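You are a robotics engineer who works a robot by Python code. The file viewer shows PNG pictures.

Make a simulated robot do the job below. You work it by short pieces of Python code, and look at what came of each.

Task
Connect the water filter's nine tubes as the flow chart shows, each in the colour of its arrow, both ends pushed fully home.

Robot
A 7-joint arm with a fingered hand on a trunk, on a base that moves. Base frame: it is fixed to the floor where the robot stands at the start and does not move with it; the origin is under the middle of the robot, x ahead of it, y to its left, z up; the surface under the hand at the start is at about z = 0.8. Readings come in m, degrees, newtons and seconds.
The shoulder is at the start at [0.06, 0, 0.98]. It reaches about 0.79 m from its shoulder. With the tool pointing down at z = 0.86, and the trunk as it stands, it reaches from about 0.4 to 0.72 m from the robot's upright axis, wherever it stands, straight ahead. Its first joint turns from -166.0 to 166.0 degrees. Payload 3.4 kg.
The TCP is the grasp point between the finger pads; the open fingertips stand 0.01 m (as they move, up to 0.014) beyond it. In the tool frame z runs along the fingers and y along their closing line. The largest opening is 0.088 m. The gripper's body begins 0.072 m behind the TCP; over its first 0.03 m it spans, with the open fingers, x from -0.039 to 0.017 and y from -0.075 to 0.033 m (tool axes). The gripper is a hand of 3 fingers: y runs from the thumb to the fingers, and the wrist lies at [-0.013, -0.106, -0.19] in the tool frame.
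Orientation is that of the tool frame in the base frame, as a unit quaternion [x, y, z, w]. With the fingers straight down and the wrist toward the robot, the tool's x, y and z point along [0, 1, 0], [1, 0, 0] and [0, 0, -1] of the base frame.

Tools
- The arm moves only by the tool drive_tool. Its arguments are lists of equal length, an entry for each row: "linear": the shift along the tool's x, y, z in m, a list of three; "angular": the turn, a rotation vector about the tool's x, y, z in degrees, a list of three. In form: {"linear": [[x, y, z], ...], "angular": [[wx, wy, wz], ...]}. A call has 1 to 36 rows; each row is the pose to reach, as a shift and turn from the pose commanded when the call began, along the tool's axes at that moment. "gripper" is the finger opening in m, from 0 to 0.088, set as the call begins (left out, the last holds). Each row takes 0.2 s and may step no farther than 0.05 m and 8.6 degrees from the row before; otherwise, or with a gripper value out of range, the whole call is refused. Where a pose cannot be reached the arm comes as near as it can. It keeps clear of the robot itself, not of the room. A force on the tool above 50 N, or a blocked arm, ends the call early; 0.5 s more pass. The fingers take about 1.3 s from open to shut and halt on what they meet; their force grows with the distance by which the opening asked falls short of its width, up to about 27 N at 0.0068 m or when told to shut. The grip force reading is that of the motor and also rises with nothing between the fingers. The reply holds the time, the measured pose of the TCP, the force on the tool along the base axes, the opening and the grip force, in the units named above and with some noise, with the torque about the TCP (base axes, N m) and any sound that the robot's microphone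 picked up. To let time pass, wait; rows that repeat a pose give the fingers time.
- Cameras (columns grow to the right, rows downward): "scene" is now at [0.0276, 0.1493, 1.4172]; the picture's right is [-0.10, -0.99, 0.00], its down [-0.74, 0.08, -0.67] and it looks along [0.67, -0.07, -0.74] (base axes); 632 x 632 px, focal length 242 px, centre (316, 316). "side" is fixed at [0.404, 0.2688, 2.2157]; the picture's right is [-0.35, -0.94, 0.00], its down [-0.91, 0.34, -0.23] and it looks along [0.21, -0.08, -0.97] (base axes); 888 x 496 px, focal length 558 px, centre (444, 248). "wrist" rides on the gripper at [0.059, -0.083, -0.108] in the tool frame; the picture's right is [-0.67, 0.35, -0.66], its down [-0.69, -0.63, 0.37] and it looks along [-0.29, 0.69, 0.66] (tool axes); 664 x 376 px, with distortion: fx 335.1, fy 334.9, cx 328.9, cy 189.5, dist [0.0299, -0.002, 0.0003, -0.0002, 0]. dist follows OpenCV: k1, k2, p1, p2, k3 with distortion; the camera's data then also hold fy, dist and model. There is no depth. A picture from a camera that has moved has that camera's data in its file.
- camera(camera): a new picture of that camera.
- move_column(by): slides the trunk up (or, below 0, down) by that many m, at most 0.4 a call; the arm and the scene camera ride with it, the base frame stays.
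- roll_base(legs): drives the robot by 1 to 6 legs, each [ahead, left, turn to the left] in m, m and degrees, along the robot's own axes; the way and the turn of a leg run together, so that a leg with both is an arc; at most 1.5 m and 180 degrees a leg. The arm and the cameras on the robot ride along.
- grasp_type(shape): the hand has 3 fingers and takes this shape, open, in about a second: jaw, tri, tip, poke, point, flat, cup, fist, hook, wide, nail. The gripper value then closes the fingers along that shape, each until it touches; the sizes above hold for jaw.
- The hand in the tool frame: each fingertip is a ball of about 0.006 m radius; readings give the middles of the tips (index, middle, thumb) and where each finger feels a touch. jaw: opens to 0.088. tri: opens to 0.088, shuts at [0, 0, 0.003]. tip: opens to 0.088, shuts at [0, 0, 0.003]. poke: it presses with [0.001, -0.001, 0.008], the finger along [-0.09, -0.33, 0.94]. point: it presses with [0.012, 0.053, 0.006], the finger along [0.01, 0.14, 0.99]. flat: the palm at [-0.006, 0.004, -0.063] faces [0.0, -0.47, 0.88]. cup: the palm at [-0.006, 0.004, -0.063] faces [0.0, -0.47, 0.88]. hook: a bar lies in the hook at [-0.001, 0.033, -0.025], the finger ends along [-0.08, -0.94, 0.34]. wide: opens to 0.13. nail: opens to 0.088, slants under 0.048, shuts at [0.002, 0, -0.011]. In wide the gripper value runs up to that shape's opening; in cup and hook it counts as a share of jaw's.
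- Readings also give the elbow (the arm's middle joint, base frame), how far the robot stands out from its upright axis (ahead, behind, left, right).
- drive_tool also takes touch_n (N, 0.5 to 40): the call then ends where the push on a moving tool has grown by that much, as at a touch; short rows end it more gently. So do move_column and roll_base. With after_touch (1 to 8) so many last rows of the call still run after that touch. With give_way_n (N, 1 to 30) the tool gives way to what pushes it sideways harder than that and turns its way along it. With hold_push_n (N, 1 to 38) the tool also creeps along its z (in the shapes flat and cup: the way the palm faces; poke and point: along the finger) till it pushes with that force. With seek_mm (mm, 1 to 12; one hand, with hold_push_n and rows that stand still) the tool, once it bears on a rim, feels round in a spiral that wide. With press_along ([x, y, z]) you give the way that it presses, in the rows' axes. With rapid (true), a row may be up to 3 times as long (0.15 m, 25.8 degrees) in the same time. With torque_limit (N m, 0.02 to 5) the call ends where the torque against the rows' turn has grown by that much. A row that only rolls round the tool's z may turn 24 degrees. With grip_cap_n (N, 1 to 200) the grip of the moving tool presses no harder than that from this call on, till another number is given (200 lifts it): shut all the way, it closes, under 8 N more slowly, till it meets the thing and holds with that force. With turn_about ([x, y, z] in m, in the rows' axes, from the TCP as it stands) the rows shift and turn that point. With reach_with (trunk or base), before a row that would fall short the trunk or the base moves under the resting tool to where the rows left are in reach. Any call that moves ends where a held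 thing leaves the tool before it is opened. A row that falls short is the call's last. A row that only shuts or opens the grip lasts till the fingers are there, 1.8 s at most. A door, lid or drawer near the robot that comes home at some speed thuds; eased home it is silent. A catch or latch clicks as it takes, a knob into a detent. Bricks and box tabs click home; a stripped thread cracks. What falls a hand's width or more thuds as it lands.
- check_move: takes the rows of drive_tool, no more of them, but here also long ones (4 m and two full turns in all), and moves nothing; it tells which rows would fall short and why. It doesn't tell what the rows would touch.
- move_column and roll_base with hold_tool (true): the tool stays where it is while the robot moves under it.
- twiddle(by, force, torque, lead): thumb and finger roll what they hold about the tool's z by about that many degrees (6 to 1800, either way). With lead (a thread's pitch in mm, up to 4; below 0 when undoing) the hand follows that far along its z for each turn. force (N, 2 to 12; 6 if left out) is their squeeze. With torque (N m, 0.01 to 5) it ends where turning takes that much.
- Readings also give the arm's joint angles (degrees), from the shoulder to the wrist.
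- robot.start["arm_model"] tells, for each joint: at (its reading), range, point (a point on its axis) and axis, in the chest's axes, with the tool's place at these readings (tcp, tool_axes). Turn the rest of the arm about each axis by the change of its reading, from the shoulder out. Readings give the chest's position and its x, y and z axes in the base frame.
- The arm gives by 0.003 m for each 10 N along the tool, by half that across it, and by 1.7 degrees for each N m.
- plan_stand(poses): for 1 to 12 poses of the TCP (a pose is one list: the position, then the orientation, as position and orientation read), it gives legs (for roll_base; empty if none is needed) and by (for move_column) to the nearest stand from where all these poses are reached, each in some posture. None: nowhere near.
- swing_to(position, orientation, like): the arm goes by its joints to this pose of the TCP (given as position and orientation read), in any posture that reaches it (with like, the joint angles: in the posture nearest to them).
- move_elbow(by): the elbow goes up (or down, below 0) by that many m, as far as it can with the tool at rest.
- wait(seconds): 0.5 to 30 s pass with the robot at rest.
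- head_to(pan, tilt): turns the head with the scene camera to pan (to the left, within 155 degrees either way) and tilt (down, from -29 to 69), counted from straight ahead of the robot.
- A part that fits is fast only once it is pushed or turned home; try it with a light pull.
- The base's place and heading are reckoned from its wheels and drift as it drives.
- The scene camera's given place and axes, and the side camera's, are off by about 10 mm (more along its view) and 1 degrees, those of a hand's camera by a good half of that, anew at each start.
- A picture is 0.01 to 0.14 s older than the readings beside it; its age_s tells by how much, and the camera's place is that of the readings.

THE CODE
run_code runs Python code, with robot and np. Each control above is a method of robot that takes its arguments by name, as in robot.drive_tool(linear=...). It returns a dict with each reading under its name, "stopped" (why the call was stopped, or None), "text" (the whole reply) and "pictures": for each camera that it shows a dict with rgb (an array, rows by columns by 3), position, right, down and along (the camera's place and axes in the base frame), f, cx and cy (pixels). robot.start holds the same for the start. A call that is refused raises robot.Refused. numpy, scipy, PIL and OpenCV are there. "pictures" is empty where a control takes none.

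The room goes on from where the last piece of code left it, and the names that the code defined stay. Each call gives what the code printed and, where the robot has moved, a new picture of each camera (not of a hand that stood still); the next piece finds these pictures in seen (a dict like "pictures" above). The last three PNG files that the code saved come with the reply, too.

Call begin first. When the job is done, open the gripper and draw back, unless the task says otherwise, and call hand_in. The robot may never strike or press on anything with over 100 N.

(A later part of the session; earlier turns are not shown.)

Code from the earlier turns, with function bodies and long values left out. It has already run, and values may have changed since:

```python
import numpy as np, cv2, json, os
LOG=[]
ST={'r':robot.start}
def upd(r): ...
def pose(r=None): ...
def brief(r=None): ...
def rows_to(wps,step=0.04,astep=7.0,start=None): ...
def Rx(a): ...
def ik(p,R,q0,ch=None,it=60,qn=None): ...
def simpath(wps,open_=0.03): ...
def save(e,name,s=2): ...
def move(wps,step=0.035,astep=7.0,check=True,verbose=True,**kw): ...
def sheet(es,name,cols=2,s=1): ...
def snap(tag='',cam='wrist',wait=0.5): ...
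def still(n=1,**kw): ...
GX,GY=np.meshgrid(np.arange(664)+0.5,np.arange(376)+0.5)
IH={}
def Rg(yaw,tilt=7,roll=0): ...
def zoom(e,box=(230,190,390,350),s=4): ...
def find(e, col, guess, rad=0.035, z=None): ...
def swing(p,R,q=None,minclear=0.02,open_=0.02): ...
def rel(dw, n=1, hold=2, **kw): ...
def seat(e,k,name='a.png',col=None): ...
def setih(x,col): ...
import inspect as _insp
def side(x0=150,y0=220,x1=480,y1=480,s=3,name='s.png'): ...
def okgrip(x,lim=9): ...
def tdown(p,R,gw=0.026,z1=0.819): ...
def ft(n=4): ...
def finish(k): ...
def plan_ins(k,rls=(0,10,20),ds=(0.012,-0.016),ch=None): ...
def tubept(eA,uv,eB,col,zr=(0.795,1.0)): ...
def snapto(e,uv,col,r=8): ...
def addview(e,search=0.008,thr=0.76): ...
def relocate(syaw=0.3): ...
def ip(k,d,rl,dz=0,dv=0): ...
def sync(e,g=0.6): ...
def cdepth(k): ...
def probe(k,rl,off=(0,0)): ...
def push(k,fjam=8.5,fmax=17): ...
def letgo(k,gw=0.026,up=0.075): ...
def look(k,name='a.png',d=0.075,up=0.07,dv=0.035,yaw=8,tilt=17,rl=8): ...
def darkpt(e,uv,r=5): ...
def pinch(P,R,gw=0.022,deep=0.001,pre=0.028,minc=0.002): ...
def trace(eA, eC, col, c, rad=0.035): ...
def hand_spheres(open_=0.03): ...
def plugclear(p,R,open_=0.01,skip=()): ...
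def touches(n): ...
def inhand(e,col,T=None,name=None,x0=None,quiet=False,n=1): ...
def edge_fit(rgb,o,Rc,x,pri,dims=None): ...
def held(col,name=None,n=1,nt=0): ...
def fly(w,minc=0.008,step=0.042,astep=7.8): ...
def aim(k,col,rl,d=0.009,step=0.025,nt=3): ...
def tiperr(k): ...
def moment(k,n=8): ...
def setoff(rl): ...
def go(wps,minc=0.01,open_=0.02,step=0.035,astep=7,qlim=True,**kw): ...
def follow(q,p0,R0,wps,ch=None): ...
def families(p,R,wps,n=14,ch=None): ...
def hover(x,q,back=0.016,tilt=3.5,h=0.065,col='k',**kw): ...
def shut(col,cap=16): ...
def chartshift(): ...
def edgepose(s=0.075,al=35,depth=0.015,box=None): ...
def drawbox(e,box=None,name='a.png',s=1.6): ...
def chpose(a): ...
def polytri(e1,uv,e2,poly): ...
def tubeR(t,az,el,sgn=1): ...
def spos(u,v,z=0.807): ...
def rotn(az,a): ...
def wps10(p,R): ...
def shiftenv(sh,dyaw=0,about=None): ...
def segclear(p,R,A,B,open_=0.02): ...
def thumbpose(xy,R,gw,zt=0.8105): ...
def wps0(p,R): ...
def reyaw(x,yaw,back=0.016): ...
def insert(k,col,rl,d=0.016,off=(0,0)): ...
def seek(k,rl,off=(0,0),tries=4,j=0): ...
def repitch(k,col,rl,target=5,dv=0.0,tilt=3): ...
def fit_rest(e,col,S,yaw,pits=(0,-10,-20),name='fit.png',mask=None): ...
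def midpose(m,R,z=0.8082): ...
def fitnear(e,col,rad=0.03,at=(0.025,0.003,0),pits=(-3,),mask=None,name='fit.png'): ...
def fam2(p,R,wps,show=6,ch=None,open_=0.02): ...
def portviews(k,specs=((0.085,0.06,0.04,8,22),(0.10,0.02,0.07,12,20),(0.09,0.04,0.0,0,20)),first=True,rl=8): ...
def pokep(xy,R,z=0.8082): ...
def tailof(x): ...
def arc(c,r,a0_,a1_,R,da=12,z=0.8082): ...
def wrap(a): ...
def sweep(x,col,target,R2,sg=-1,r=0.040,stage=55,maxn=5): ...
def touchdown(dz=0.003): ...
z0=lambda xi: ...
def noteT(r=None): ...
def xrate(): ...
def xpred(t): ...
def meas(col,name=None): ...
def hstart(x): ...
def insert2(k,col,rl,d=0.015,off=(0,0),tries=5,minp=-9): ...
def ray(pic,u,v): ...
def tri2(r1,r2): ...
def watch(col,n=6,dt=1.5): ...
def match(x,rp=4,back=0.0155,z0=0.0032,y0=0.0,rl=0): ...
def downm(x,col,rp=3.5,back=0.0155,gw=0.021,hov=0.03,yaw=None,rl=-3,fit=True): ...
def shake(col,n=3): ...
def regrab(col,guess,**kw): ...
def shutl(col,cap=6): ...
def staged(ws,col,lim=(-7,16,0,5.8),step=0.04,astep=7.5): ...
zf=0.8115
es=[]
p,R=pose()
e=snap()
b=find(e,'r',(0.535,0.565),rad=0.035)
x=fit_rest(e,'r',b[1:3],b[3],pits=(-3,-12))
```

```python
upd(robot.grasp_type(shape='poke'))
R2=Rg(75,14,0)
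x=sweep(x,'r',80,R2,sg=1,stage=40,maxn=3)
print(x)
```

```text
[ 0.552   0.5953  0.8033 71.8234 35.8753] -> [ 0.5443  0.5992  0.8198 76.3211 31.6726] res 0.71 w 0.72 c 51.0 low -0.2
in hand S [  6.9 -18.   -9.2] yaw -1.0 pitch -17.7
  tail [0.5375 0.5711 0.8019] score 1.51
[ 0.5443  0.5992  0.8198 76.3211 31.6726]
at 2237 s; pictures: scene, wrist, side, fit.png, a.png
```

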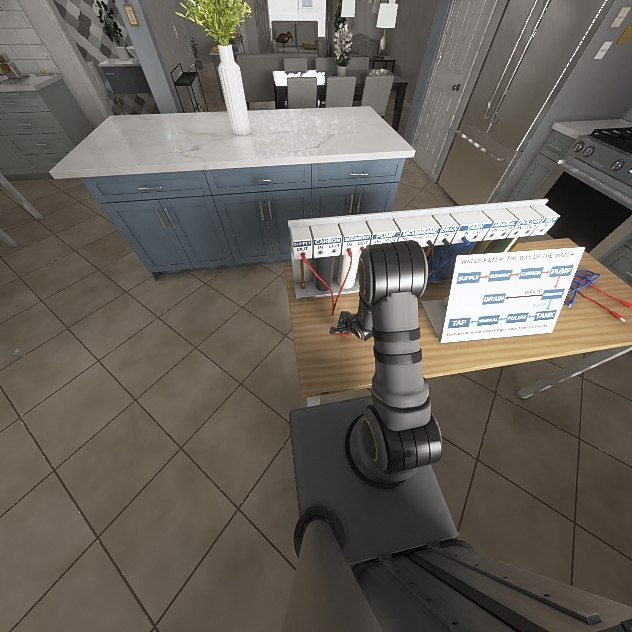

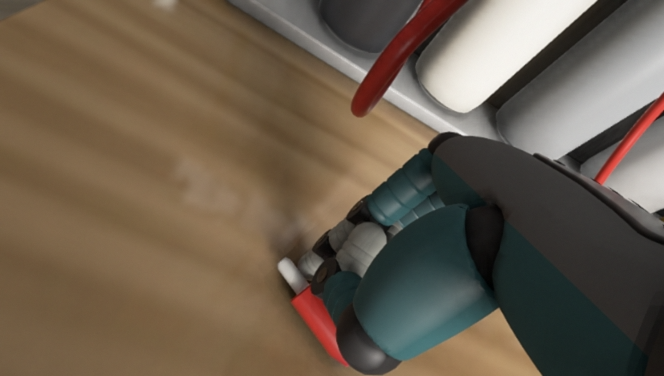

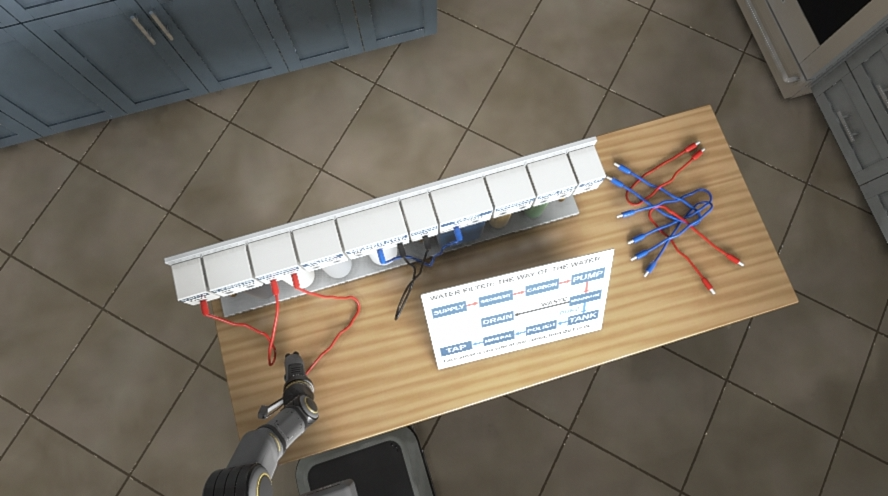

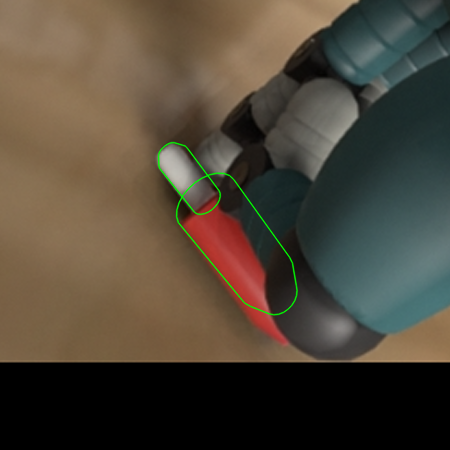

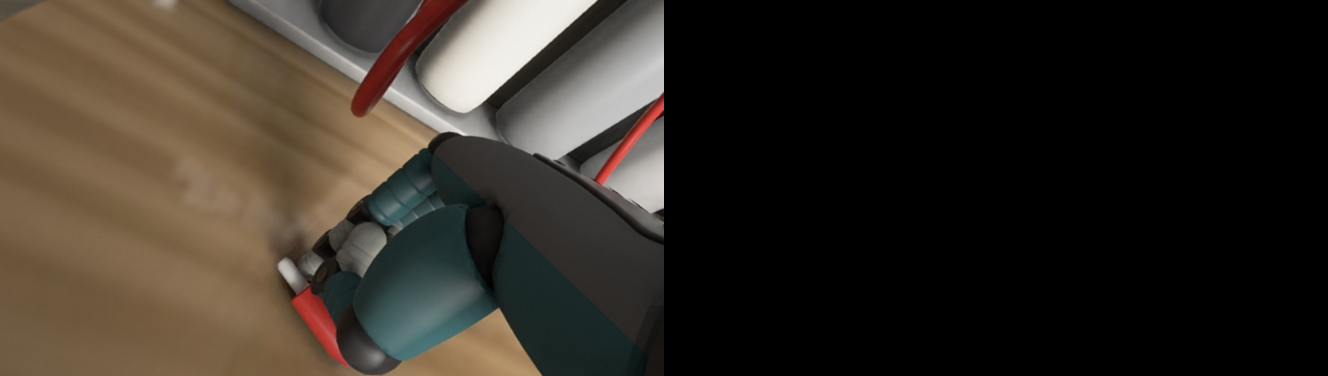

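```python
p,R=pose()
move([(p+[0.003,-0.002,0.006],R),(p+[0.0,-0.008,0.03],R),((0.53,0.555,0.86),Rg(70,6,0))],step=0.015,verbose=False)
upd(robot.grasp_type(shape='jaw'));still(4,gripper=0.03,grip_cap_n=12)
e=snap();save(e,'w.png',1.5);brief()
b=find(e,'r',(0.548,0.595),rad=0.025);print(b)
x=fit_rest(e,'r',b[1:3],b[3],pits=(-3,),mask=GX<352)
IH.clear();setih(np.array([0.0165,-0.001,0.004,0,4]),'r');setoff(12)
p2,R2=match(x,5,0.0155,0.0028,0,-2.5)
def carry1(p,R):
    return [(p+[0,0,0.012],R),((0.522,0.555,0.85),Rg(60,4,0)),((0.525,0.545,0.95),Rg(40,4,0)),((0.565,0.565,1.07),Rg(15,4,6)),ip(1,0.05,12,0.025,-0.01),ip(1,0.02,12)]
qs=fam2(p2,R2,carry1(p2,R2))
print(follow(np.array(ST['r']['joint angles']),*pose(),[(p2,R2)]+carry1(p2,R2))[0][::3].round(0))
```

```text
t 2242.5 p [0.5303 0.554  0.8602] x [0.344 0.933 0.105] z [ 0.039  0.098 -0.994] F [0.3, 0.3, 0.4] w 0.0296 gf 0.0 q [-13.3, 23.4, -24.6, 139.2, 158.0, 19.8, -143.1] stop None
(1.8647208213806152, np.float64(0.5515000000000001), np.float64(0.5940000000000001), 54)
  [ 0.5508  0.5939  0.8076 52.4992 -2.2795] -> [ 0.5509  0.5935  0.8075 54.7756  1.0774] res 0.26 w 0.98 c 17.3 low 0.2
in hand S [38.4  6.1 57.2] yaw 15.1 pitch 4.7
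6.9 [-47.  47. -43. 135.  -3. -22.  61.] -> [-42.  54. -62.  65.  21.  77.  85.] step 9 marg 7 chart 0.256 em 0.0001
7.5 [  33.   42.   34.  135. -137.   44.  155.] -> [ 10.  44.  35.  65. -48.  86. 118.] step 15 marg 6 chart 0.256 em 0.0001
8.8 [-28.  38. -25. 135.  20. -25.  27.] -> [-46.  67. -83.  65.  43.  83.  76.] step 17 marg 7 chart 0.256 em 0.0001
10.5 [ 14.  36.  15. 135.  40. -36. -11.] -> [ -5.  40.   9.  65. 149. -80. -69.] step 19 marg 6 chart 0.256 em 0.0001
10.5 [ 44.  48.  43. 135.  43. -49. -33.] -> [ 16.  48.  48.  65. 122. -90. -59.] step 13 marg 6 chart 0.256 em 0.0001
10.8 [ 71.  84.  66. 135.  35. -74. -66.] -> [  26.   68.   85.   65.   90. -107.  -54.] step 8 marg 5 chart 0.234 em 0.0000
[[ -13.   23.  -25.  139.  158.   20. -143.]
 [ -50.   47.  -49.  137.  162.   25. -108.]
 [ -55.   47.  -55.  138.  153.   23. -100.]
 [ -58.   29.  -63.  140.  144.    8. -100.]
 [ -77.   17.  -80.  137.  145.  -14.  -97.]
 [ -83.   10.  -83.  124.  151.  -38.  -96.]
 [ -73.   14.  -75.  108.  162.  -57.  -97.]
 [ -32.   22.  -30.   89.  162.  -67.  -84.]
 [ -18.   36.  -13.   70.  162.  -76.  -76.]]
at 2243 s; pictures: scene, wrist, side, w.png, fit.png
```

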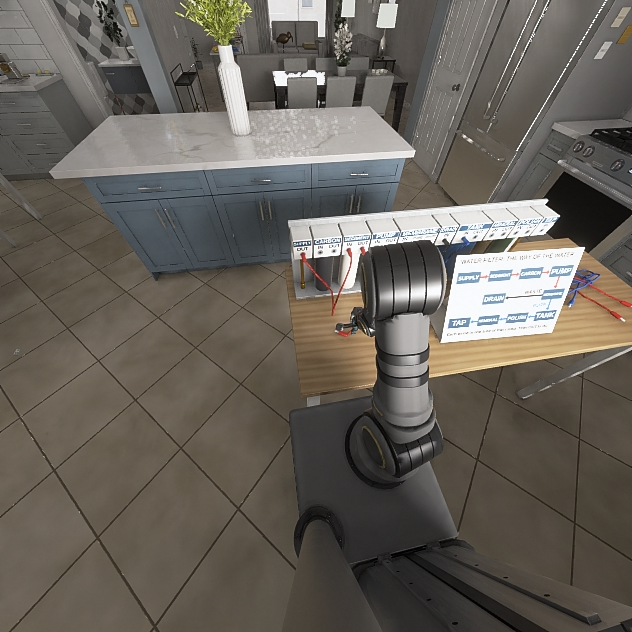

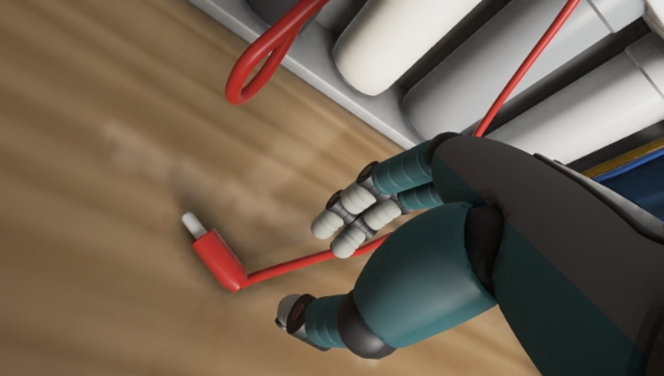

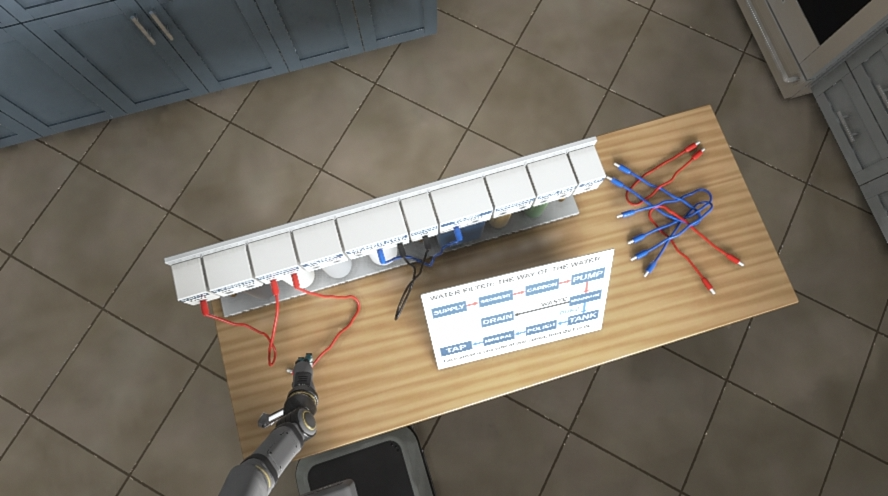

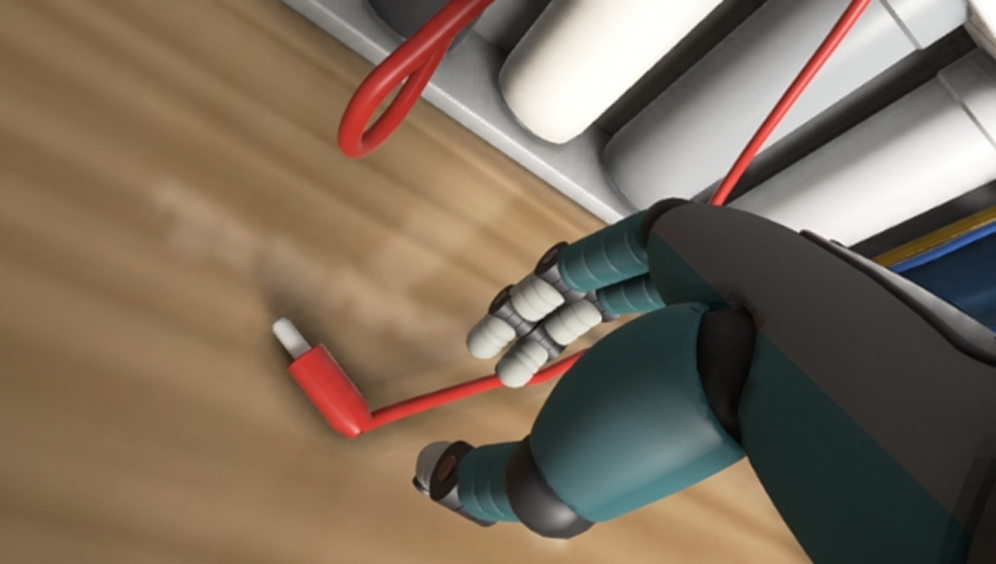

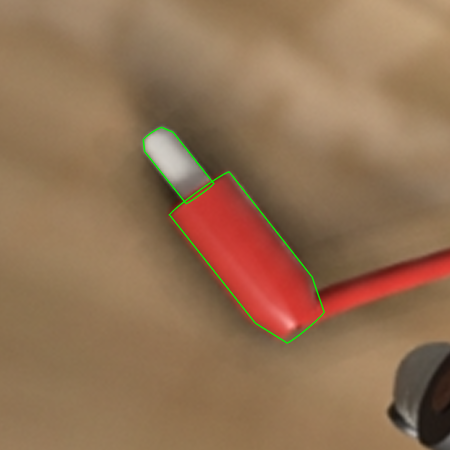

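```python
XA=x.copy();print(ST['r']['trunk travel left (down, up)'])
p,R=pose()
go([((0.50,0.52,0.90),Rg(70,6,0)),((0.50,0.50,1.0),Rg(60,6,0))],qlim=False)
pp,Rp=((0.565,0.565,1.08),Rg(15,4,6))
q,e_=ik(np.array(pp),Rp,[5,25,20,100,-40,65,110]);print(q,e_)
swing(np.array(pp),Rp,q,minclear=0.03)
def trace(w,**kw):
    for a in w:
        r=move([a],verbose=False,step=0.04,**kw);print(np.array(a[0]).round(3),r['joint angles'],r['trunk travel left (down, up)'],'t',r['time'])
trace([ip(1,0.05,12,0.025,-0.01),ip(1,0.03,12)],gripper=0.021)
e=snap();save(e,'w.png',1.5);seat(e,1)
c=carry1(p2,R2)
trace([c[4],c[3],c[2],c[1],(p2+[0,0,0.03],R2)])
```

```text
[-0.572, 0.018]
[ 13.5028   3.9938  19.6011 107.0369 -35.033   63.5775  94.5613] 2.757722257426761e-05
t 2249.0 p [0.5654 0.5658 1.0793] x [0.965 0.252 0.07 ] z [ 0.041  0.118 -0.992] F [1.1, -0.2, 0.4] w 0.0295 gf 0.1 q [3.7, 4.0, 9.3, 106.9, -34.4, 63.2, 93.9] stop None
[0.653 0.616 1.051] [-2.5, 30.3, 9.6, 75.5, -30.6, 78.4, 110.7] [-0.573, 0.017] t 2250.2
[0.674 0.625 1.026] [-4.4, 37.4, 9.2, 69.4, -31.4, 78.0, 112.1] [-0.573, 0.017] t 2251.4
[0.653 0.616 1.051] [-3.2, 30.4, 9.2, 75.4, -30.5, 78.3, 111.0] [-0.573, 0.017] t 2252.6
[0.565 0.565 1.07 ] [2.3, 5.1, 8.0, 107.7, -34.7, 62.0, 95.8] [-0.573, 0.017] t 2253.8
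[0.525 0.545 0.95 ] [4.8, 2.3, 4.3, 137.2, -66.4, 26.3, 106.0] [-0.573, 0.017] t 2255.3
[0.522 0.555 0.85 ] [18.8, 24.5, 12.4, 139.7, -146.9, 24.3, 164.9] [-0.573, 0.017] t 2256.5
[0.542 0.581 0.84 ] [17.0, 29.7, 18.3, 136.4, -133.9, 32.5, 161.4] [-0.573, 0.017] t 2257.5
at 2257 s; pictures: scene, wrist, side, w.png, a.png
```

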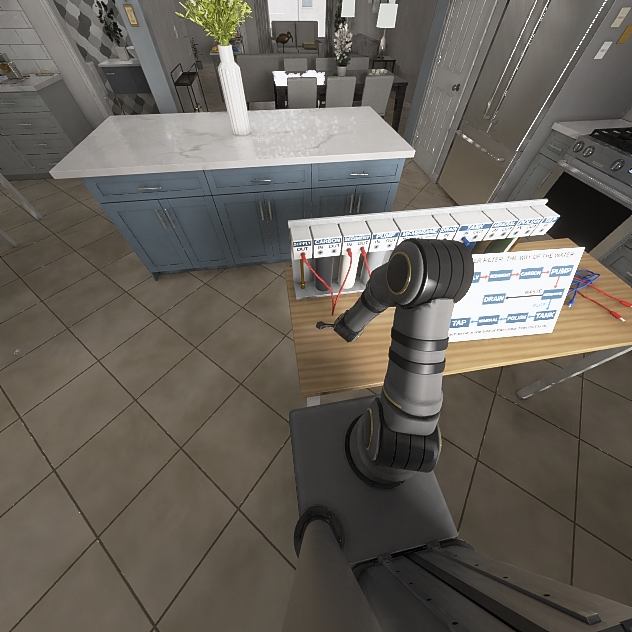

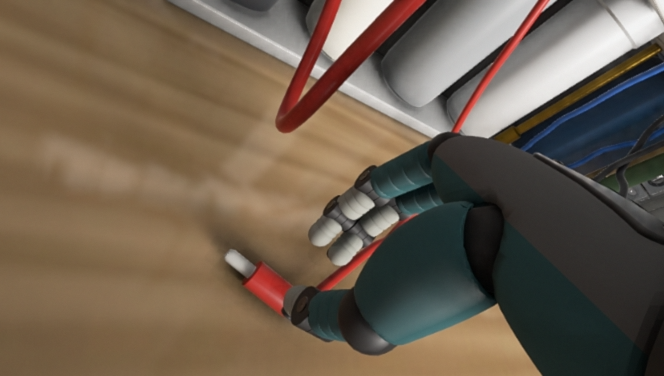

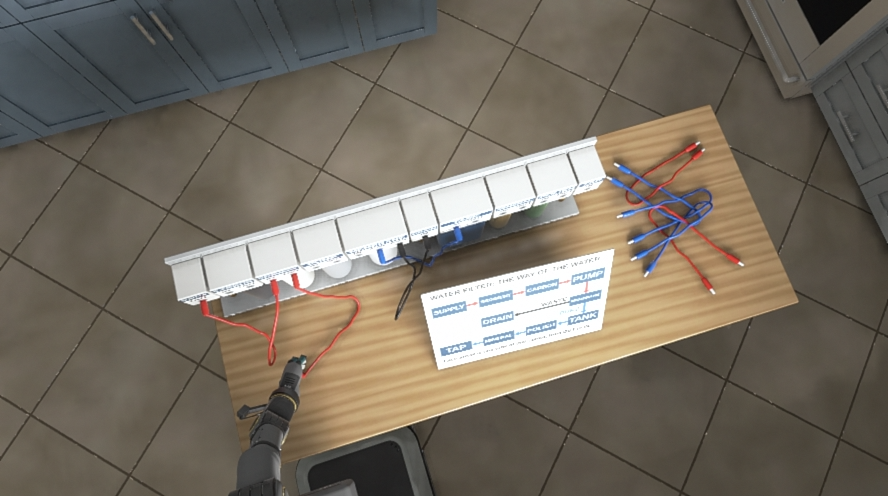

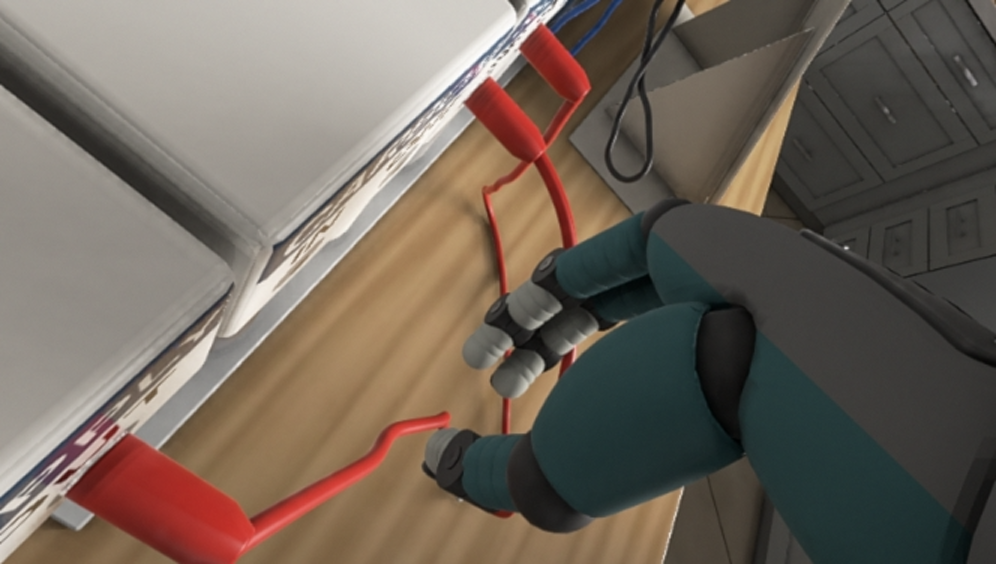

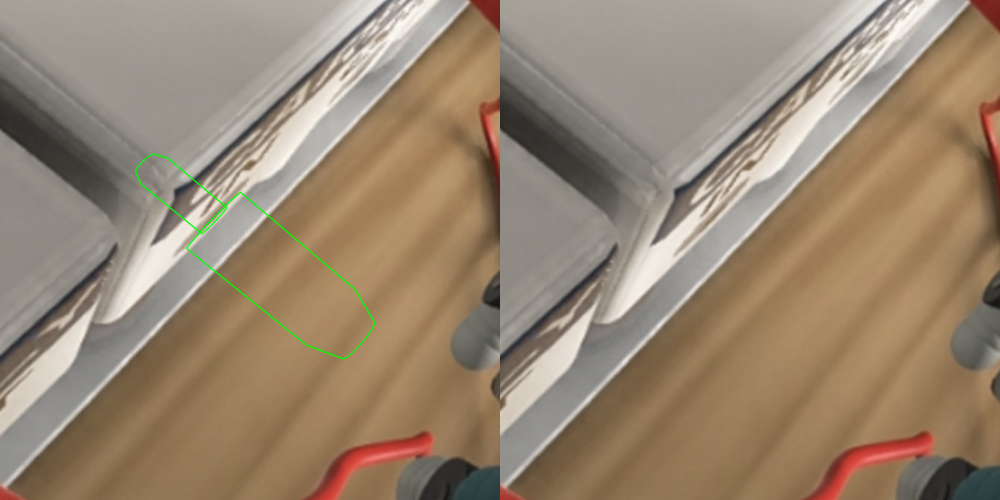

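```python
print([j['range'] for j in robot.start['arm_model']['joints']] if 'joints' in robot.start['arm_model'] else robot.start['arm_model'])
def carry1(p,R):
    return [(p+[0,0,0.012],R),((0.528,0.558,0.85),Rg(56,4,0)),((0.528,0.548,0.95),Rg(40,4,0)),((0.565,0.565,1.06),Rg(15,4,6)),ip(1,0.05,12,0.02,-0.008),ip(1,0.02,12)]
c=carry1(p2,R2);t0=ST['r']['time']
r=move(c[1:-1],step=0.04,astep=7.8,verbose=False);print(r['time']-t0,r['joint angles'],r['text'][:200])
t0=r['time'];r=move([c[3],c[2],c[1],(p2+[0,0,0.03],R2)],step=0.04,astep=7.8,verbose=False);print(r['time']-t0,r['joint angles'],r['text'][:200])
```

```text
{'at': [-18.97, -15.34, -41.77, 78.89, 4.62, 78.6, -24.44], 'range': [[-164.0, 164.0], [-84.0, 118.0], [-147.0, 147.0], [2.0, 147.0], [-164.0, 164.0], [-115.0, 115.0], [-172.0, 172.0]], 'point': [[0.0606, -0.0002, -0.1532], [0.0607, -0.0003, 0.0003], [0.0412, -0.007, 0.0757], [0.0264, -0.0363, 0.2582], [0.0948, -0.0769, 0.327], [0.2706, -0.1625, 0.407], [0.3127, -0.1625, 0.351]], 'axis': [[-0.0007, 0.0003, -1.0], [-0.3251, 0.9457, 0.0005], [-0.2495, -0.0863, 0.9645], [0.3651, 0.9141, 0.1762], [0.832, -0.4053, 0.3787], [0.3303, 0.9105, 0.2489], [0.6014, 0.0002, -0.799]], 'slides': [False, False, False, False, False, False, False], 'tcp': [0.3764, -0.1498, 0.2171], 'tool_axes': [[-0.0003, 1.0, 0.0001], [1.0, 0.0003, -0.0006], [-0.0006, 0.0001, -1.0]]}
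2.699999999999818 [3.8, 31.3, 18.8, 76.4, -35.1, 79.2, 114.0] time: 2260.2
position: [0.6507, 0.6139, 1.0443]
orientation: [0.993, -0.034, 0.037, -0.106]
wrist_force: [0.2, 0.3, -0.8]
ft_torque: [0.0, 0.01, 0.0]
width: 0.0226
finger_force: 0.1
shape: jaw
fingert
2.800000000000182 [15.1, 28.2, 17.2, 136.9, -133.3, 31.5, 162.3] time: 2263.0
position: [0.5438, 0.5847, 0.8442]
orientation: [0.886, 0.46, 0.058, -0.005]
wrist_force: [-0.2, -0.1, 0.0]
ft_torque: [0.01, 0.0, 0.0]
width: 0.0226
finger_force: 0.1
shape: jaw
fingerti
at 2263 s; pictures: scene, wrist, side
```

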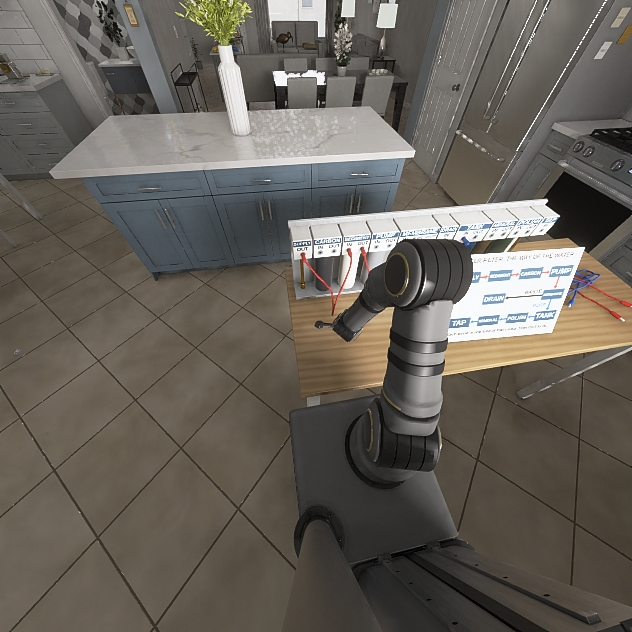

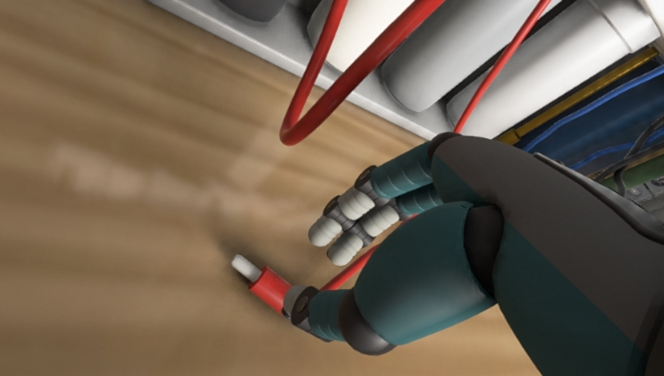

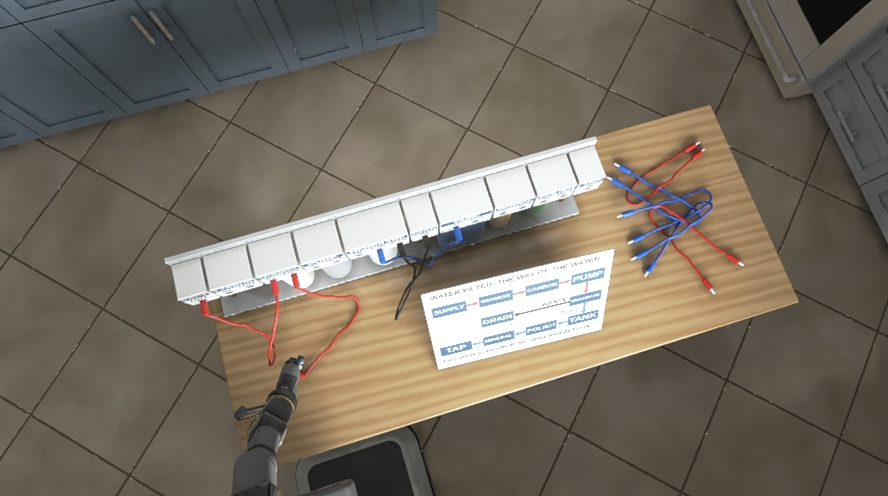

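```python
_push=push
def push(k,fjam=8.5,fmax=17):
    still(1,gripper=0.0,grip_cap_n=16)
    return _push(k,fjam,fmax)
x=downm(XA,'r',rp=5.5,rl=-2.5)
e=LOG[-1];save(e,'w.png',1.5);print(e['r']['fingertips'],e['r'].get('touch'))
```

```text
down z 0.8106 q [26.5, 39.3, 27.0, 134.7, -137.3, 40.8, 159.2] touch [None, None, [-0.0038, -0.0189, 0.0092]]
  [ 0.5513  0.5939  0.8065 60.1812  5.862 ] -> [ 0.551   0.5939  0.8067 54.0987  0.    ] res 0.20 w 0.82 c 18.1 low -0.1
in hand S [16.7 -0.1  5.3] yaw 0.3 pitch 5.6
[[0.0046, 0.0168, 0.0029], [-0.0089, 0.0161, 0.0025], [0.0002, -0.0167, 0.0026]] [None, None, [-0.0044, -0.0193, 0.0096]]
at 2267 s; pictures: scene, wrist, side, fit.png, w.png
```

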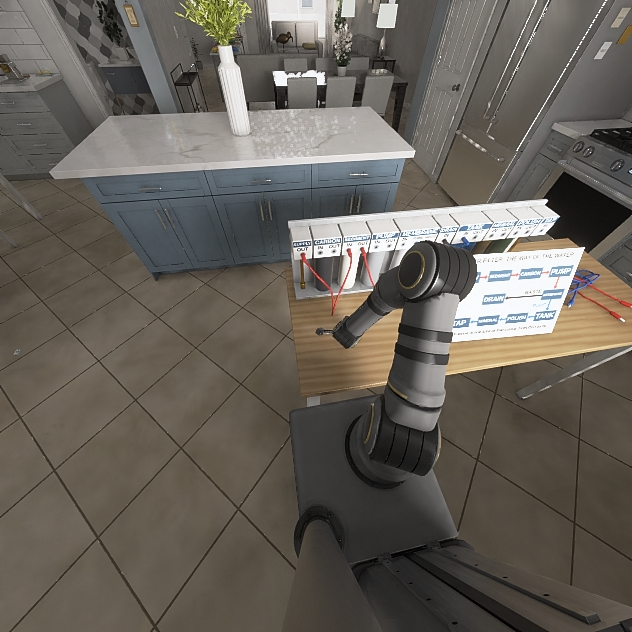

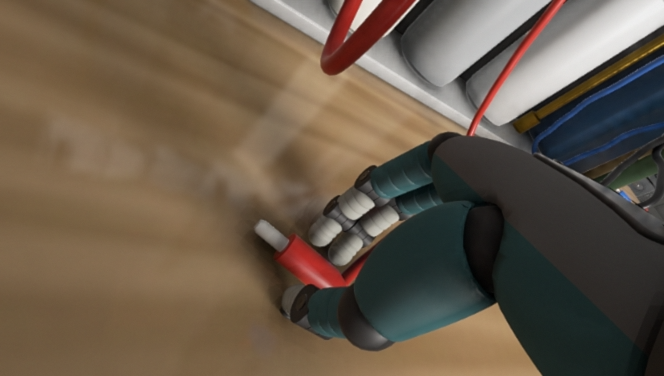

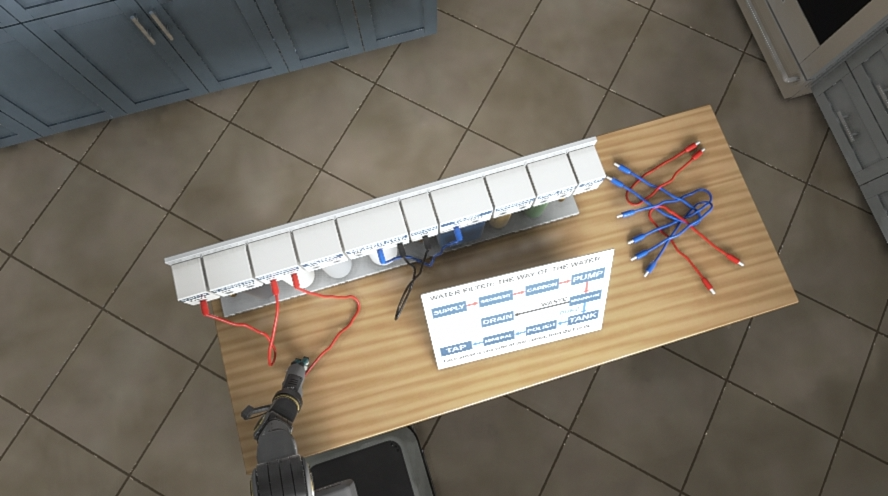

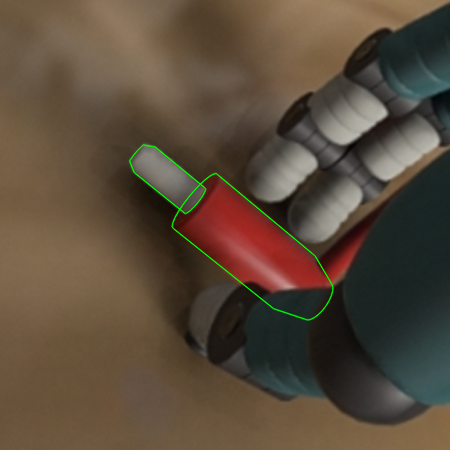

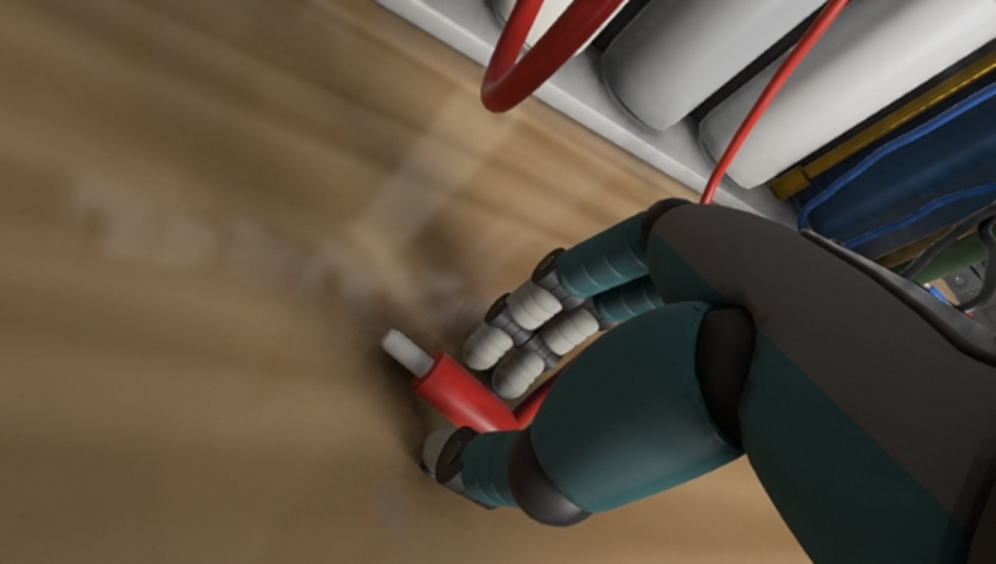

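```python
rel([0,0,-0.0004],1,0)
xi=shut('r',12);print('z0 %.2f'%z0(xi))
res_=None
if okgrip(xi) and 2.0<z0(xi)<3.8 and 0.014<xi[0]<0.0195 and 1<xi[4]<8.5:
    hstart(xi);p,R=pose();setoff(12)
    c=carry1(p,R)
    r=move(c[:-1],step=0.04,astep=7.8,verbose=False);print(r['time'],r['joint angles'],r.get('touch'),r['stopped'])
    if not r['stopped']:
        n0=len(LOG);res_=insert2(1,'r',12);print(res_)
        sheet([zoom(e_,(200,150,420,370),2) for e_ in LOG[n0:][:6]],'a.png',3)
```

```text
ih tip [32.1 -0.3  6. ] yaw -2.2 pitch 3.7 z0 3.9 Sx 17.2 ty -1.4 y0 1.0 zt 3.0 res 0.27 w 0.83
z0 3.90
at 2271 s; pictures: scene, wrist, side, ih.png
```

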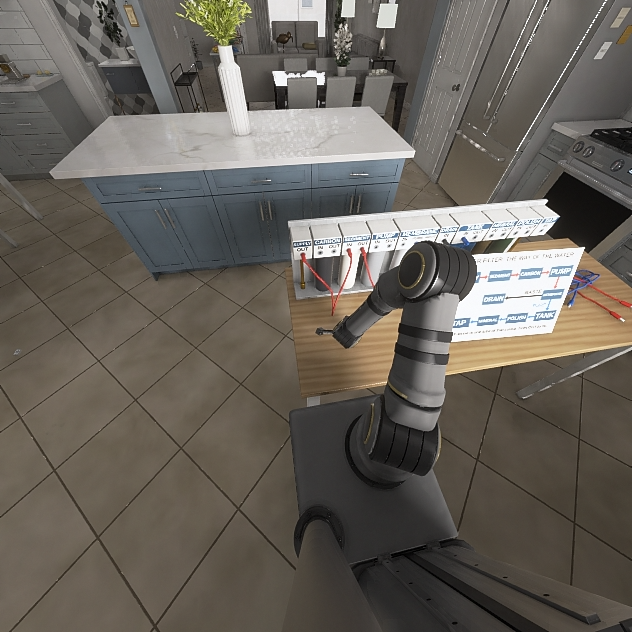

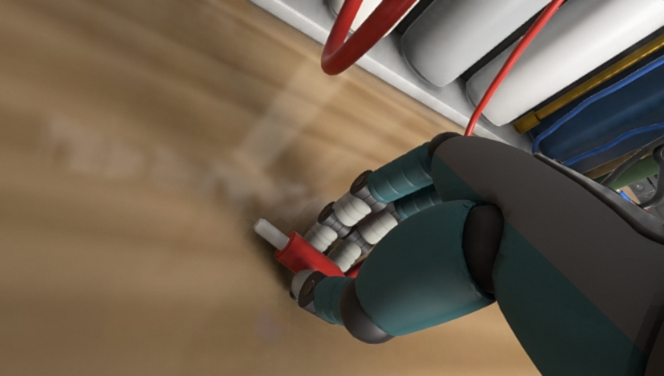

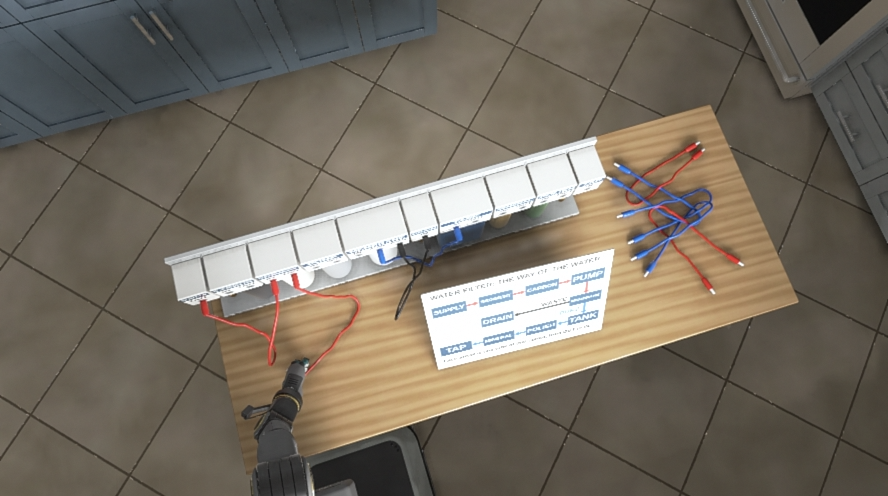

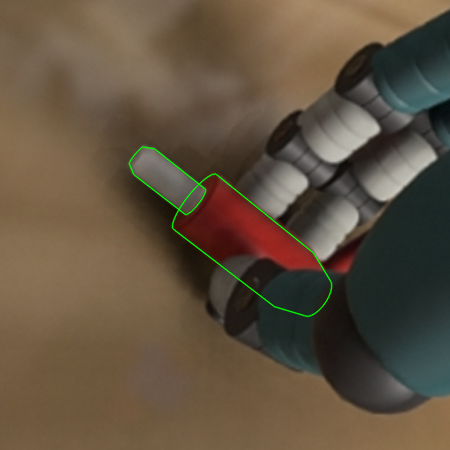

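```python
print(ST['r'].get('touch'),ST['r']['fingertips'],pose()[0])
r=rel([0,0,-0.0012],2,3);print(r['wrist_force'],r.get('mean force'),r.get('touch'),pose()[0])
xi,e=held('r','ih.png',1,2);print('z0 %.2f'%z0(xi),e['r'].get('mean force'))
```

```text
[[0.0051, 0.0076, 0.0037], [-0.0091, 0.0083, 0.0027], [-0.0001, -0.006, 0.0021]] [[0.0046, 0.0114, 0.0035], [-0.0101, 0.0118, 0.0037], [0.0001, -0.0097, 0.0008]] [0.5427 0.5795 0.8101]
[-1.2, -0.5, 3.7] [0.69, -0.54, 2.96] [[0.0045, 0.0077, 0.0041], [-0.0103, 0.0084, 0.0047], [0.0, -0.0058, 0.002]] [0.5426 0.5795 0.8101]
  ih tip [32.2 -0.4  5.8] yaw -2.0 pitch 3.6 z0 3.8 Sx 17.3 ty -0.1 y0 0.8 zt 3.2 res 0.27 w 0.83
z0 3.76 [0.18, -0.57, 3.05]
at 2273 s; pictures: scene, wrist, side, ih.png
```

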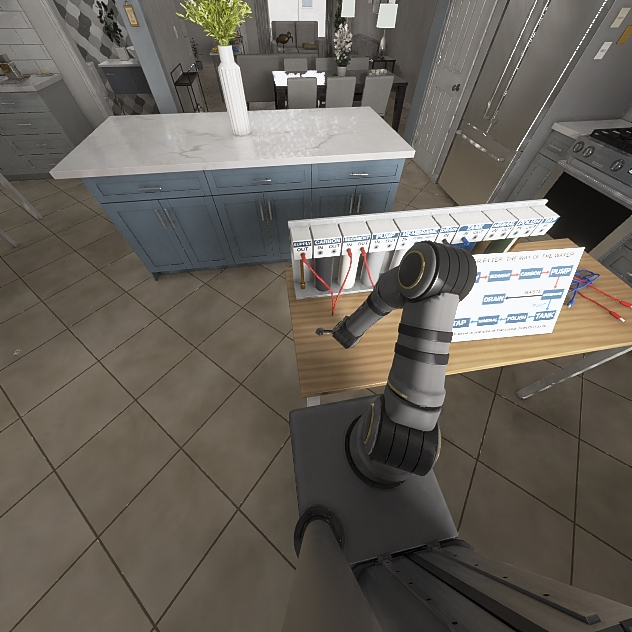

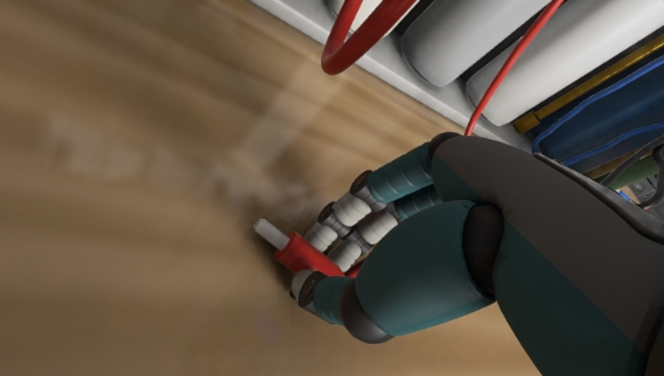

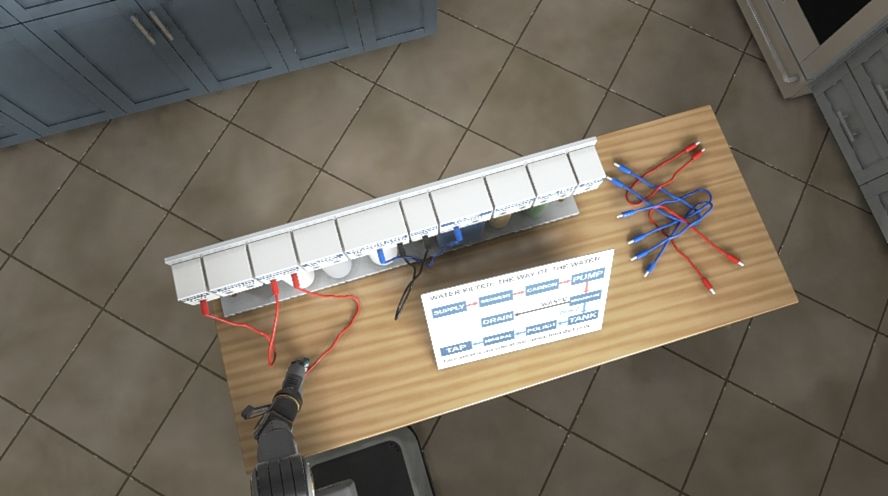

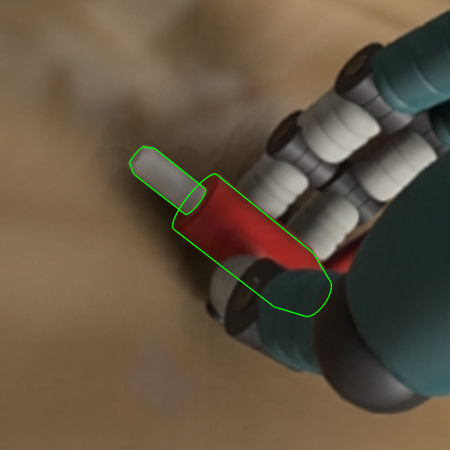

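```python
p,R=pose();c_=p+R@np.array([0,0.001,0.0038]);R3=R@Rx(-4);p3=c_-R3@np.array([0,0.001,0.0038])-np.array([0,0,0.0016])
lin,ang=rows_to([(p3,R3)],0.001,2);r=upd(robot.drive_tool(linear=lin+lin[-1:]*4,angular=ang+ang[-1:]*4));print(r.get('mean force'),r.get('touch'),r['fingertips'],pose()[0])
xi,e=held('r','ih.png',1,2);print('z0 %.2f'%z0(xi),e['r'].get('mean force'),e['r'].get('touch'))
```

```text
[-0.78, 0.45, 7.75] [[0.0047, 0.008, 0.0035], [-0.0084, 0.0079, 0.0034], [0.0005, -0.0079, 0.0045]] [[0.0061, 0.0118, 0.0032], [-0.0101, 0.0118, 0.0037], [0.0001, -0.0097, 0.0008]] [0.5417 0.5807 0.8109]
  ih tip [32.7 -0.9  4.9] yaw -1.9 pitch 4.0 z0 2.6 Sx 17.8 ty 1.0 y0 0.2 zt 3.8 res 0.24 w 0.84
z0 2.64 [-0.48, 0.54, 7.47] [[0.0053, 0.0074, 0.0041], [-0.0086, 0.008, 0.003], [0.0005, -0.008, 0.0041]]
at 2276 s; pictures: scene, wrist, side, ih.png
```

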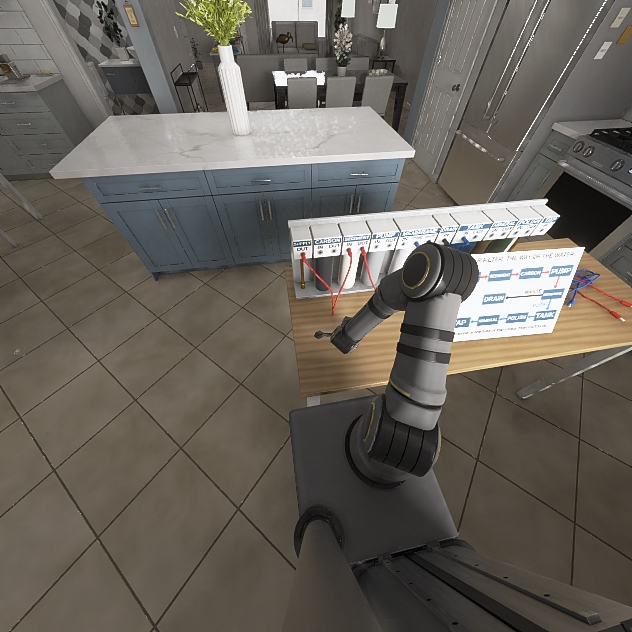

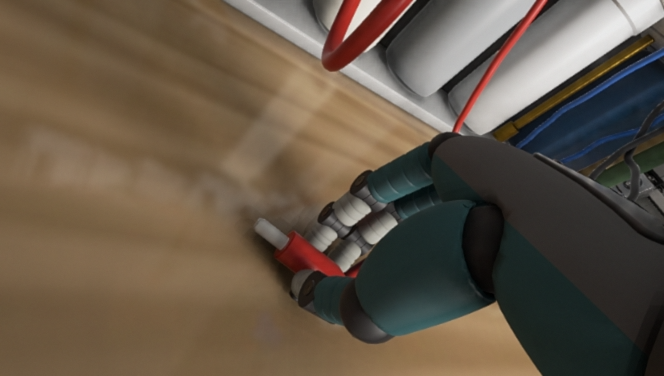

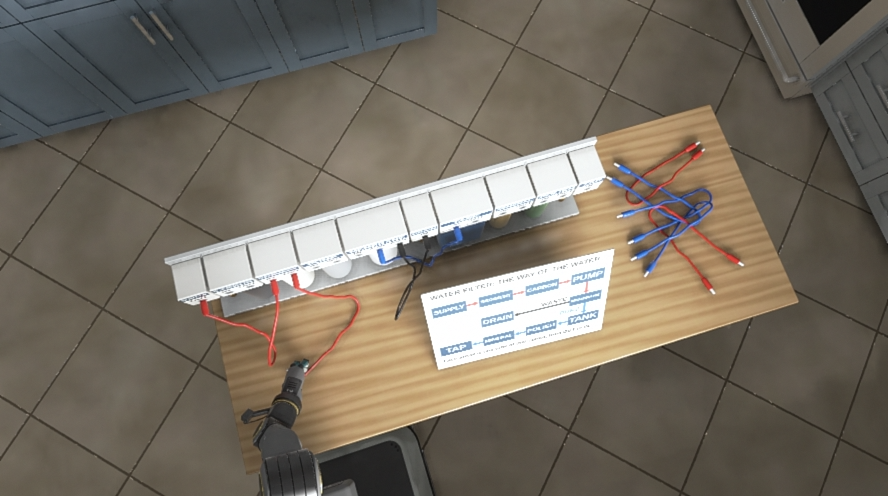

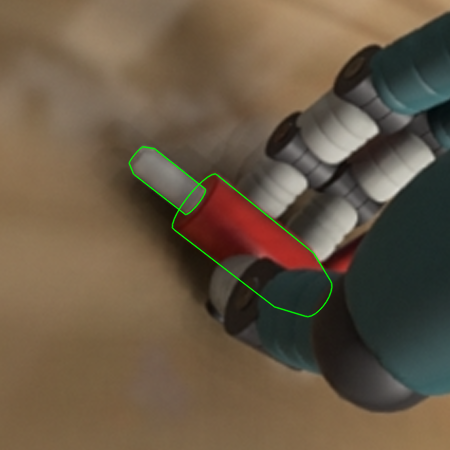

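```python
rel([0,0,0.005],1,0)
IH['T']=None if False else IH.get('T')
xi,e=held('r','ih.png',1,2);print('z0 %.2f'%z0(xi),e['r'].get('touch'))
res_=None
if okgrip(xi) and 2.0<z0(xi)<4.0 and 0.014<xi[0]<0.0195 and 1<xi[4]<8.5:
    hstart(xi);p,R=pose();setoff(12)
    c=carry1(p,R)
    r=move(c[:-1],step=0.04,astep=7.8,verbose=False);print(r['time'],r['joint angles'],r.get('touch'),r['stopped'])
    if not r['stopped']:
        n0=len(LOG);res_=insert2(1,'r',12);print(res_)
        sheet([zoom(e_,(200,150,420,370),2) for e_ in LOG[n0:][:6]],'a.png',3)
```

```text
ih tip [32.5 -1.2  6.1] yaw -3.1 pitch 4.8 z0 3.3 Sx 17.5 ty -2.9 y0 0.6 zt 2.9 res 0.22 w 0.81
z0 3.32 [[0.0053, 0.0067, 0.0035], [-0.0088, 0.0074, 0.0033], [-0.0001, -0.0061, 0.0025]]
2281.8 [11.4, 34.0, 32.3, 75.0, -42.3, 84.2, 120.7] [[0.0053, 0.0068, 0.0027], [-0.0091, 0.008, 0.0025], [0.0005, -0.0063, 0.0023]] None
  t 2282.8 tip [31.4 -0.9  9.9] yaw -2.6 pitch 11.5 z0 3.5 Sx 16.7 res 0.25 w 0.90 rate 1.47
  t 2285.1 tip [31.5 -0.9  9.9] yaw -2.9 pitch 11.3 z0 3.6 Sx 16.8 res 0.19 w 0.90 rate 1.09
  try 0 off [0. 0.] t 2288.5 tip [ 0.9 -3.9  1.9] F 1.6 stop
  t 2290.8 tip [31.7  0.  10.5] yaw -1.1 pitch 11.7 z0 4.0 Sx 17.0 res 0.17 w 0.89 rate 0.16
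  try 1 off [ 0.  -1.6] t 2294.6 tip [ 0.7 -1.3  0.2] F 1.7 stop
  t 2296.8 tip [30.9  1.8 12.4] yaw 1.6 pitch 15.4 z0 3.9 Sx 16.5 res 0.14 w 0.89 rate 0.40
  try 2 off [-1.6  0. ] t 2300.8 tip [ 1.5 -2.3  1.6] F 0.1 stop
    on [ 3.1 -1.3  1.9] F 1.0
  t 2304.0 tip [30.8  0.  12.3] yaw -1.4 pitch 14.1 z0 4.6 Sx 16.3 res 0.29 w 0.85 rate 0.23
  try 3 off [1.6 0. ] t 2307.8 tip [4.9 1.2 2.2] F 2.3 
 tip [ 7.  -0.6  2.4] F [-3.5 -0.5  0. ] gf 15.9 heard None tx [4.8, -10.5, -1.0] 
 tip [8.2 0.6 1.7] F [-3.5 -0.9  0.5] gf 16.0 heard None tx [5.8, -10.6, 0.1] 
 tip [ 8.4 -0.   2.4] F [-3.8 -0.3  1. ] gf 16.3 heard None tx [4.7, -9.9, 0.5] 
 tip [8.1 0.5 3.6] F [-6.3 -0.5  0.3] gf 15.7 heard None tx [4.3, -9.6, -0.1] 
 tip [8.4 0.2 3.8] F [-6.9 -0.8  0.7] gf 15.9 heard None tx [4.9, -9.4, 0.6] 
 tip [11.3 -0.1  4.2] F [-8.8 -0.5  0.2] gf 16.2 heard None tx [5.6, -9.8, -1.6] 
 tip [11.   1.1  2.9] F [-11.2  -1.1  -0.1] gf 16.0 heard None tx [4.7, -9.3, -1.2] 
 tip [12.2 -0.1  2.5] F [-11.9  -0.4   0.7] gf 15.7 heard None tx [5.2, -9.8, -0.7] 
 tip [14.   0.6  4.4] F [-13.5  -1.    0.3] gf 15.7 heard None tx [4.8, -10.3, -0.7] 
 tip [19.8 -1.3  6.8] F [-5.5 -2.   4.4] gf 5.1 heard None tx [4.1, -9.8, 0.7] 
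 tip [20.5 -1.7  6.5] F [-4.  -1.7  5.4] gf 5.2 heard None tx [3.5, -9.2, 0.6] 
hard
hard
at 2319 s; pictures: scene, wrist, side, ih.png, a.png
```

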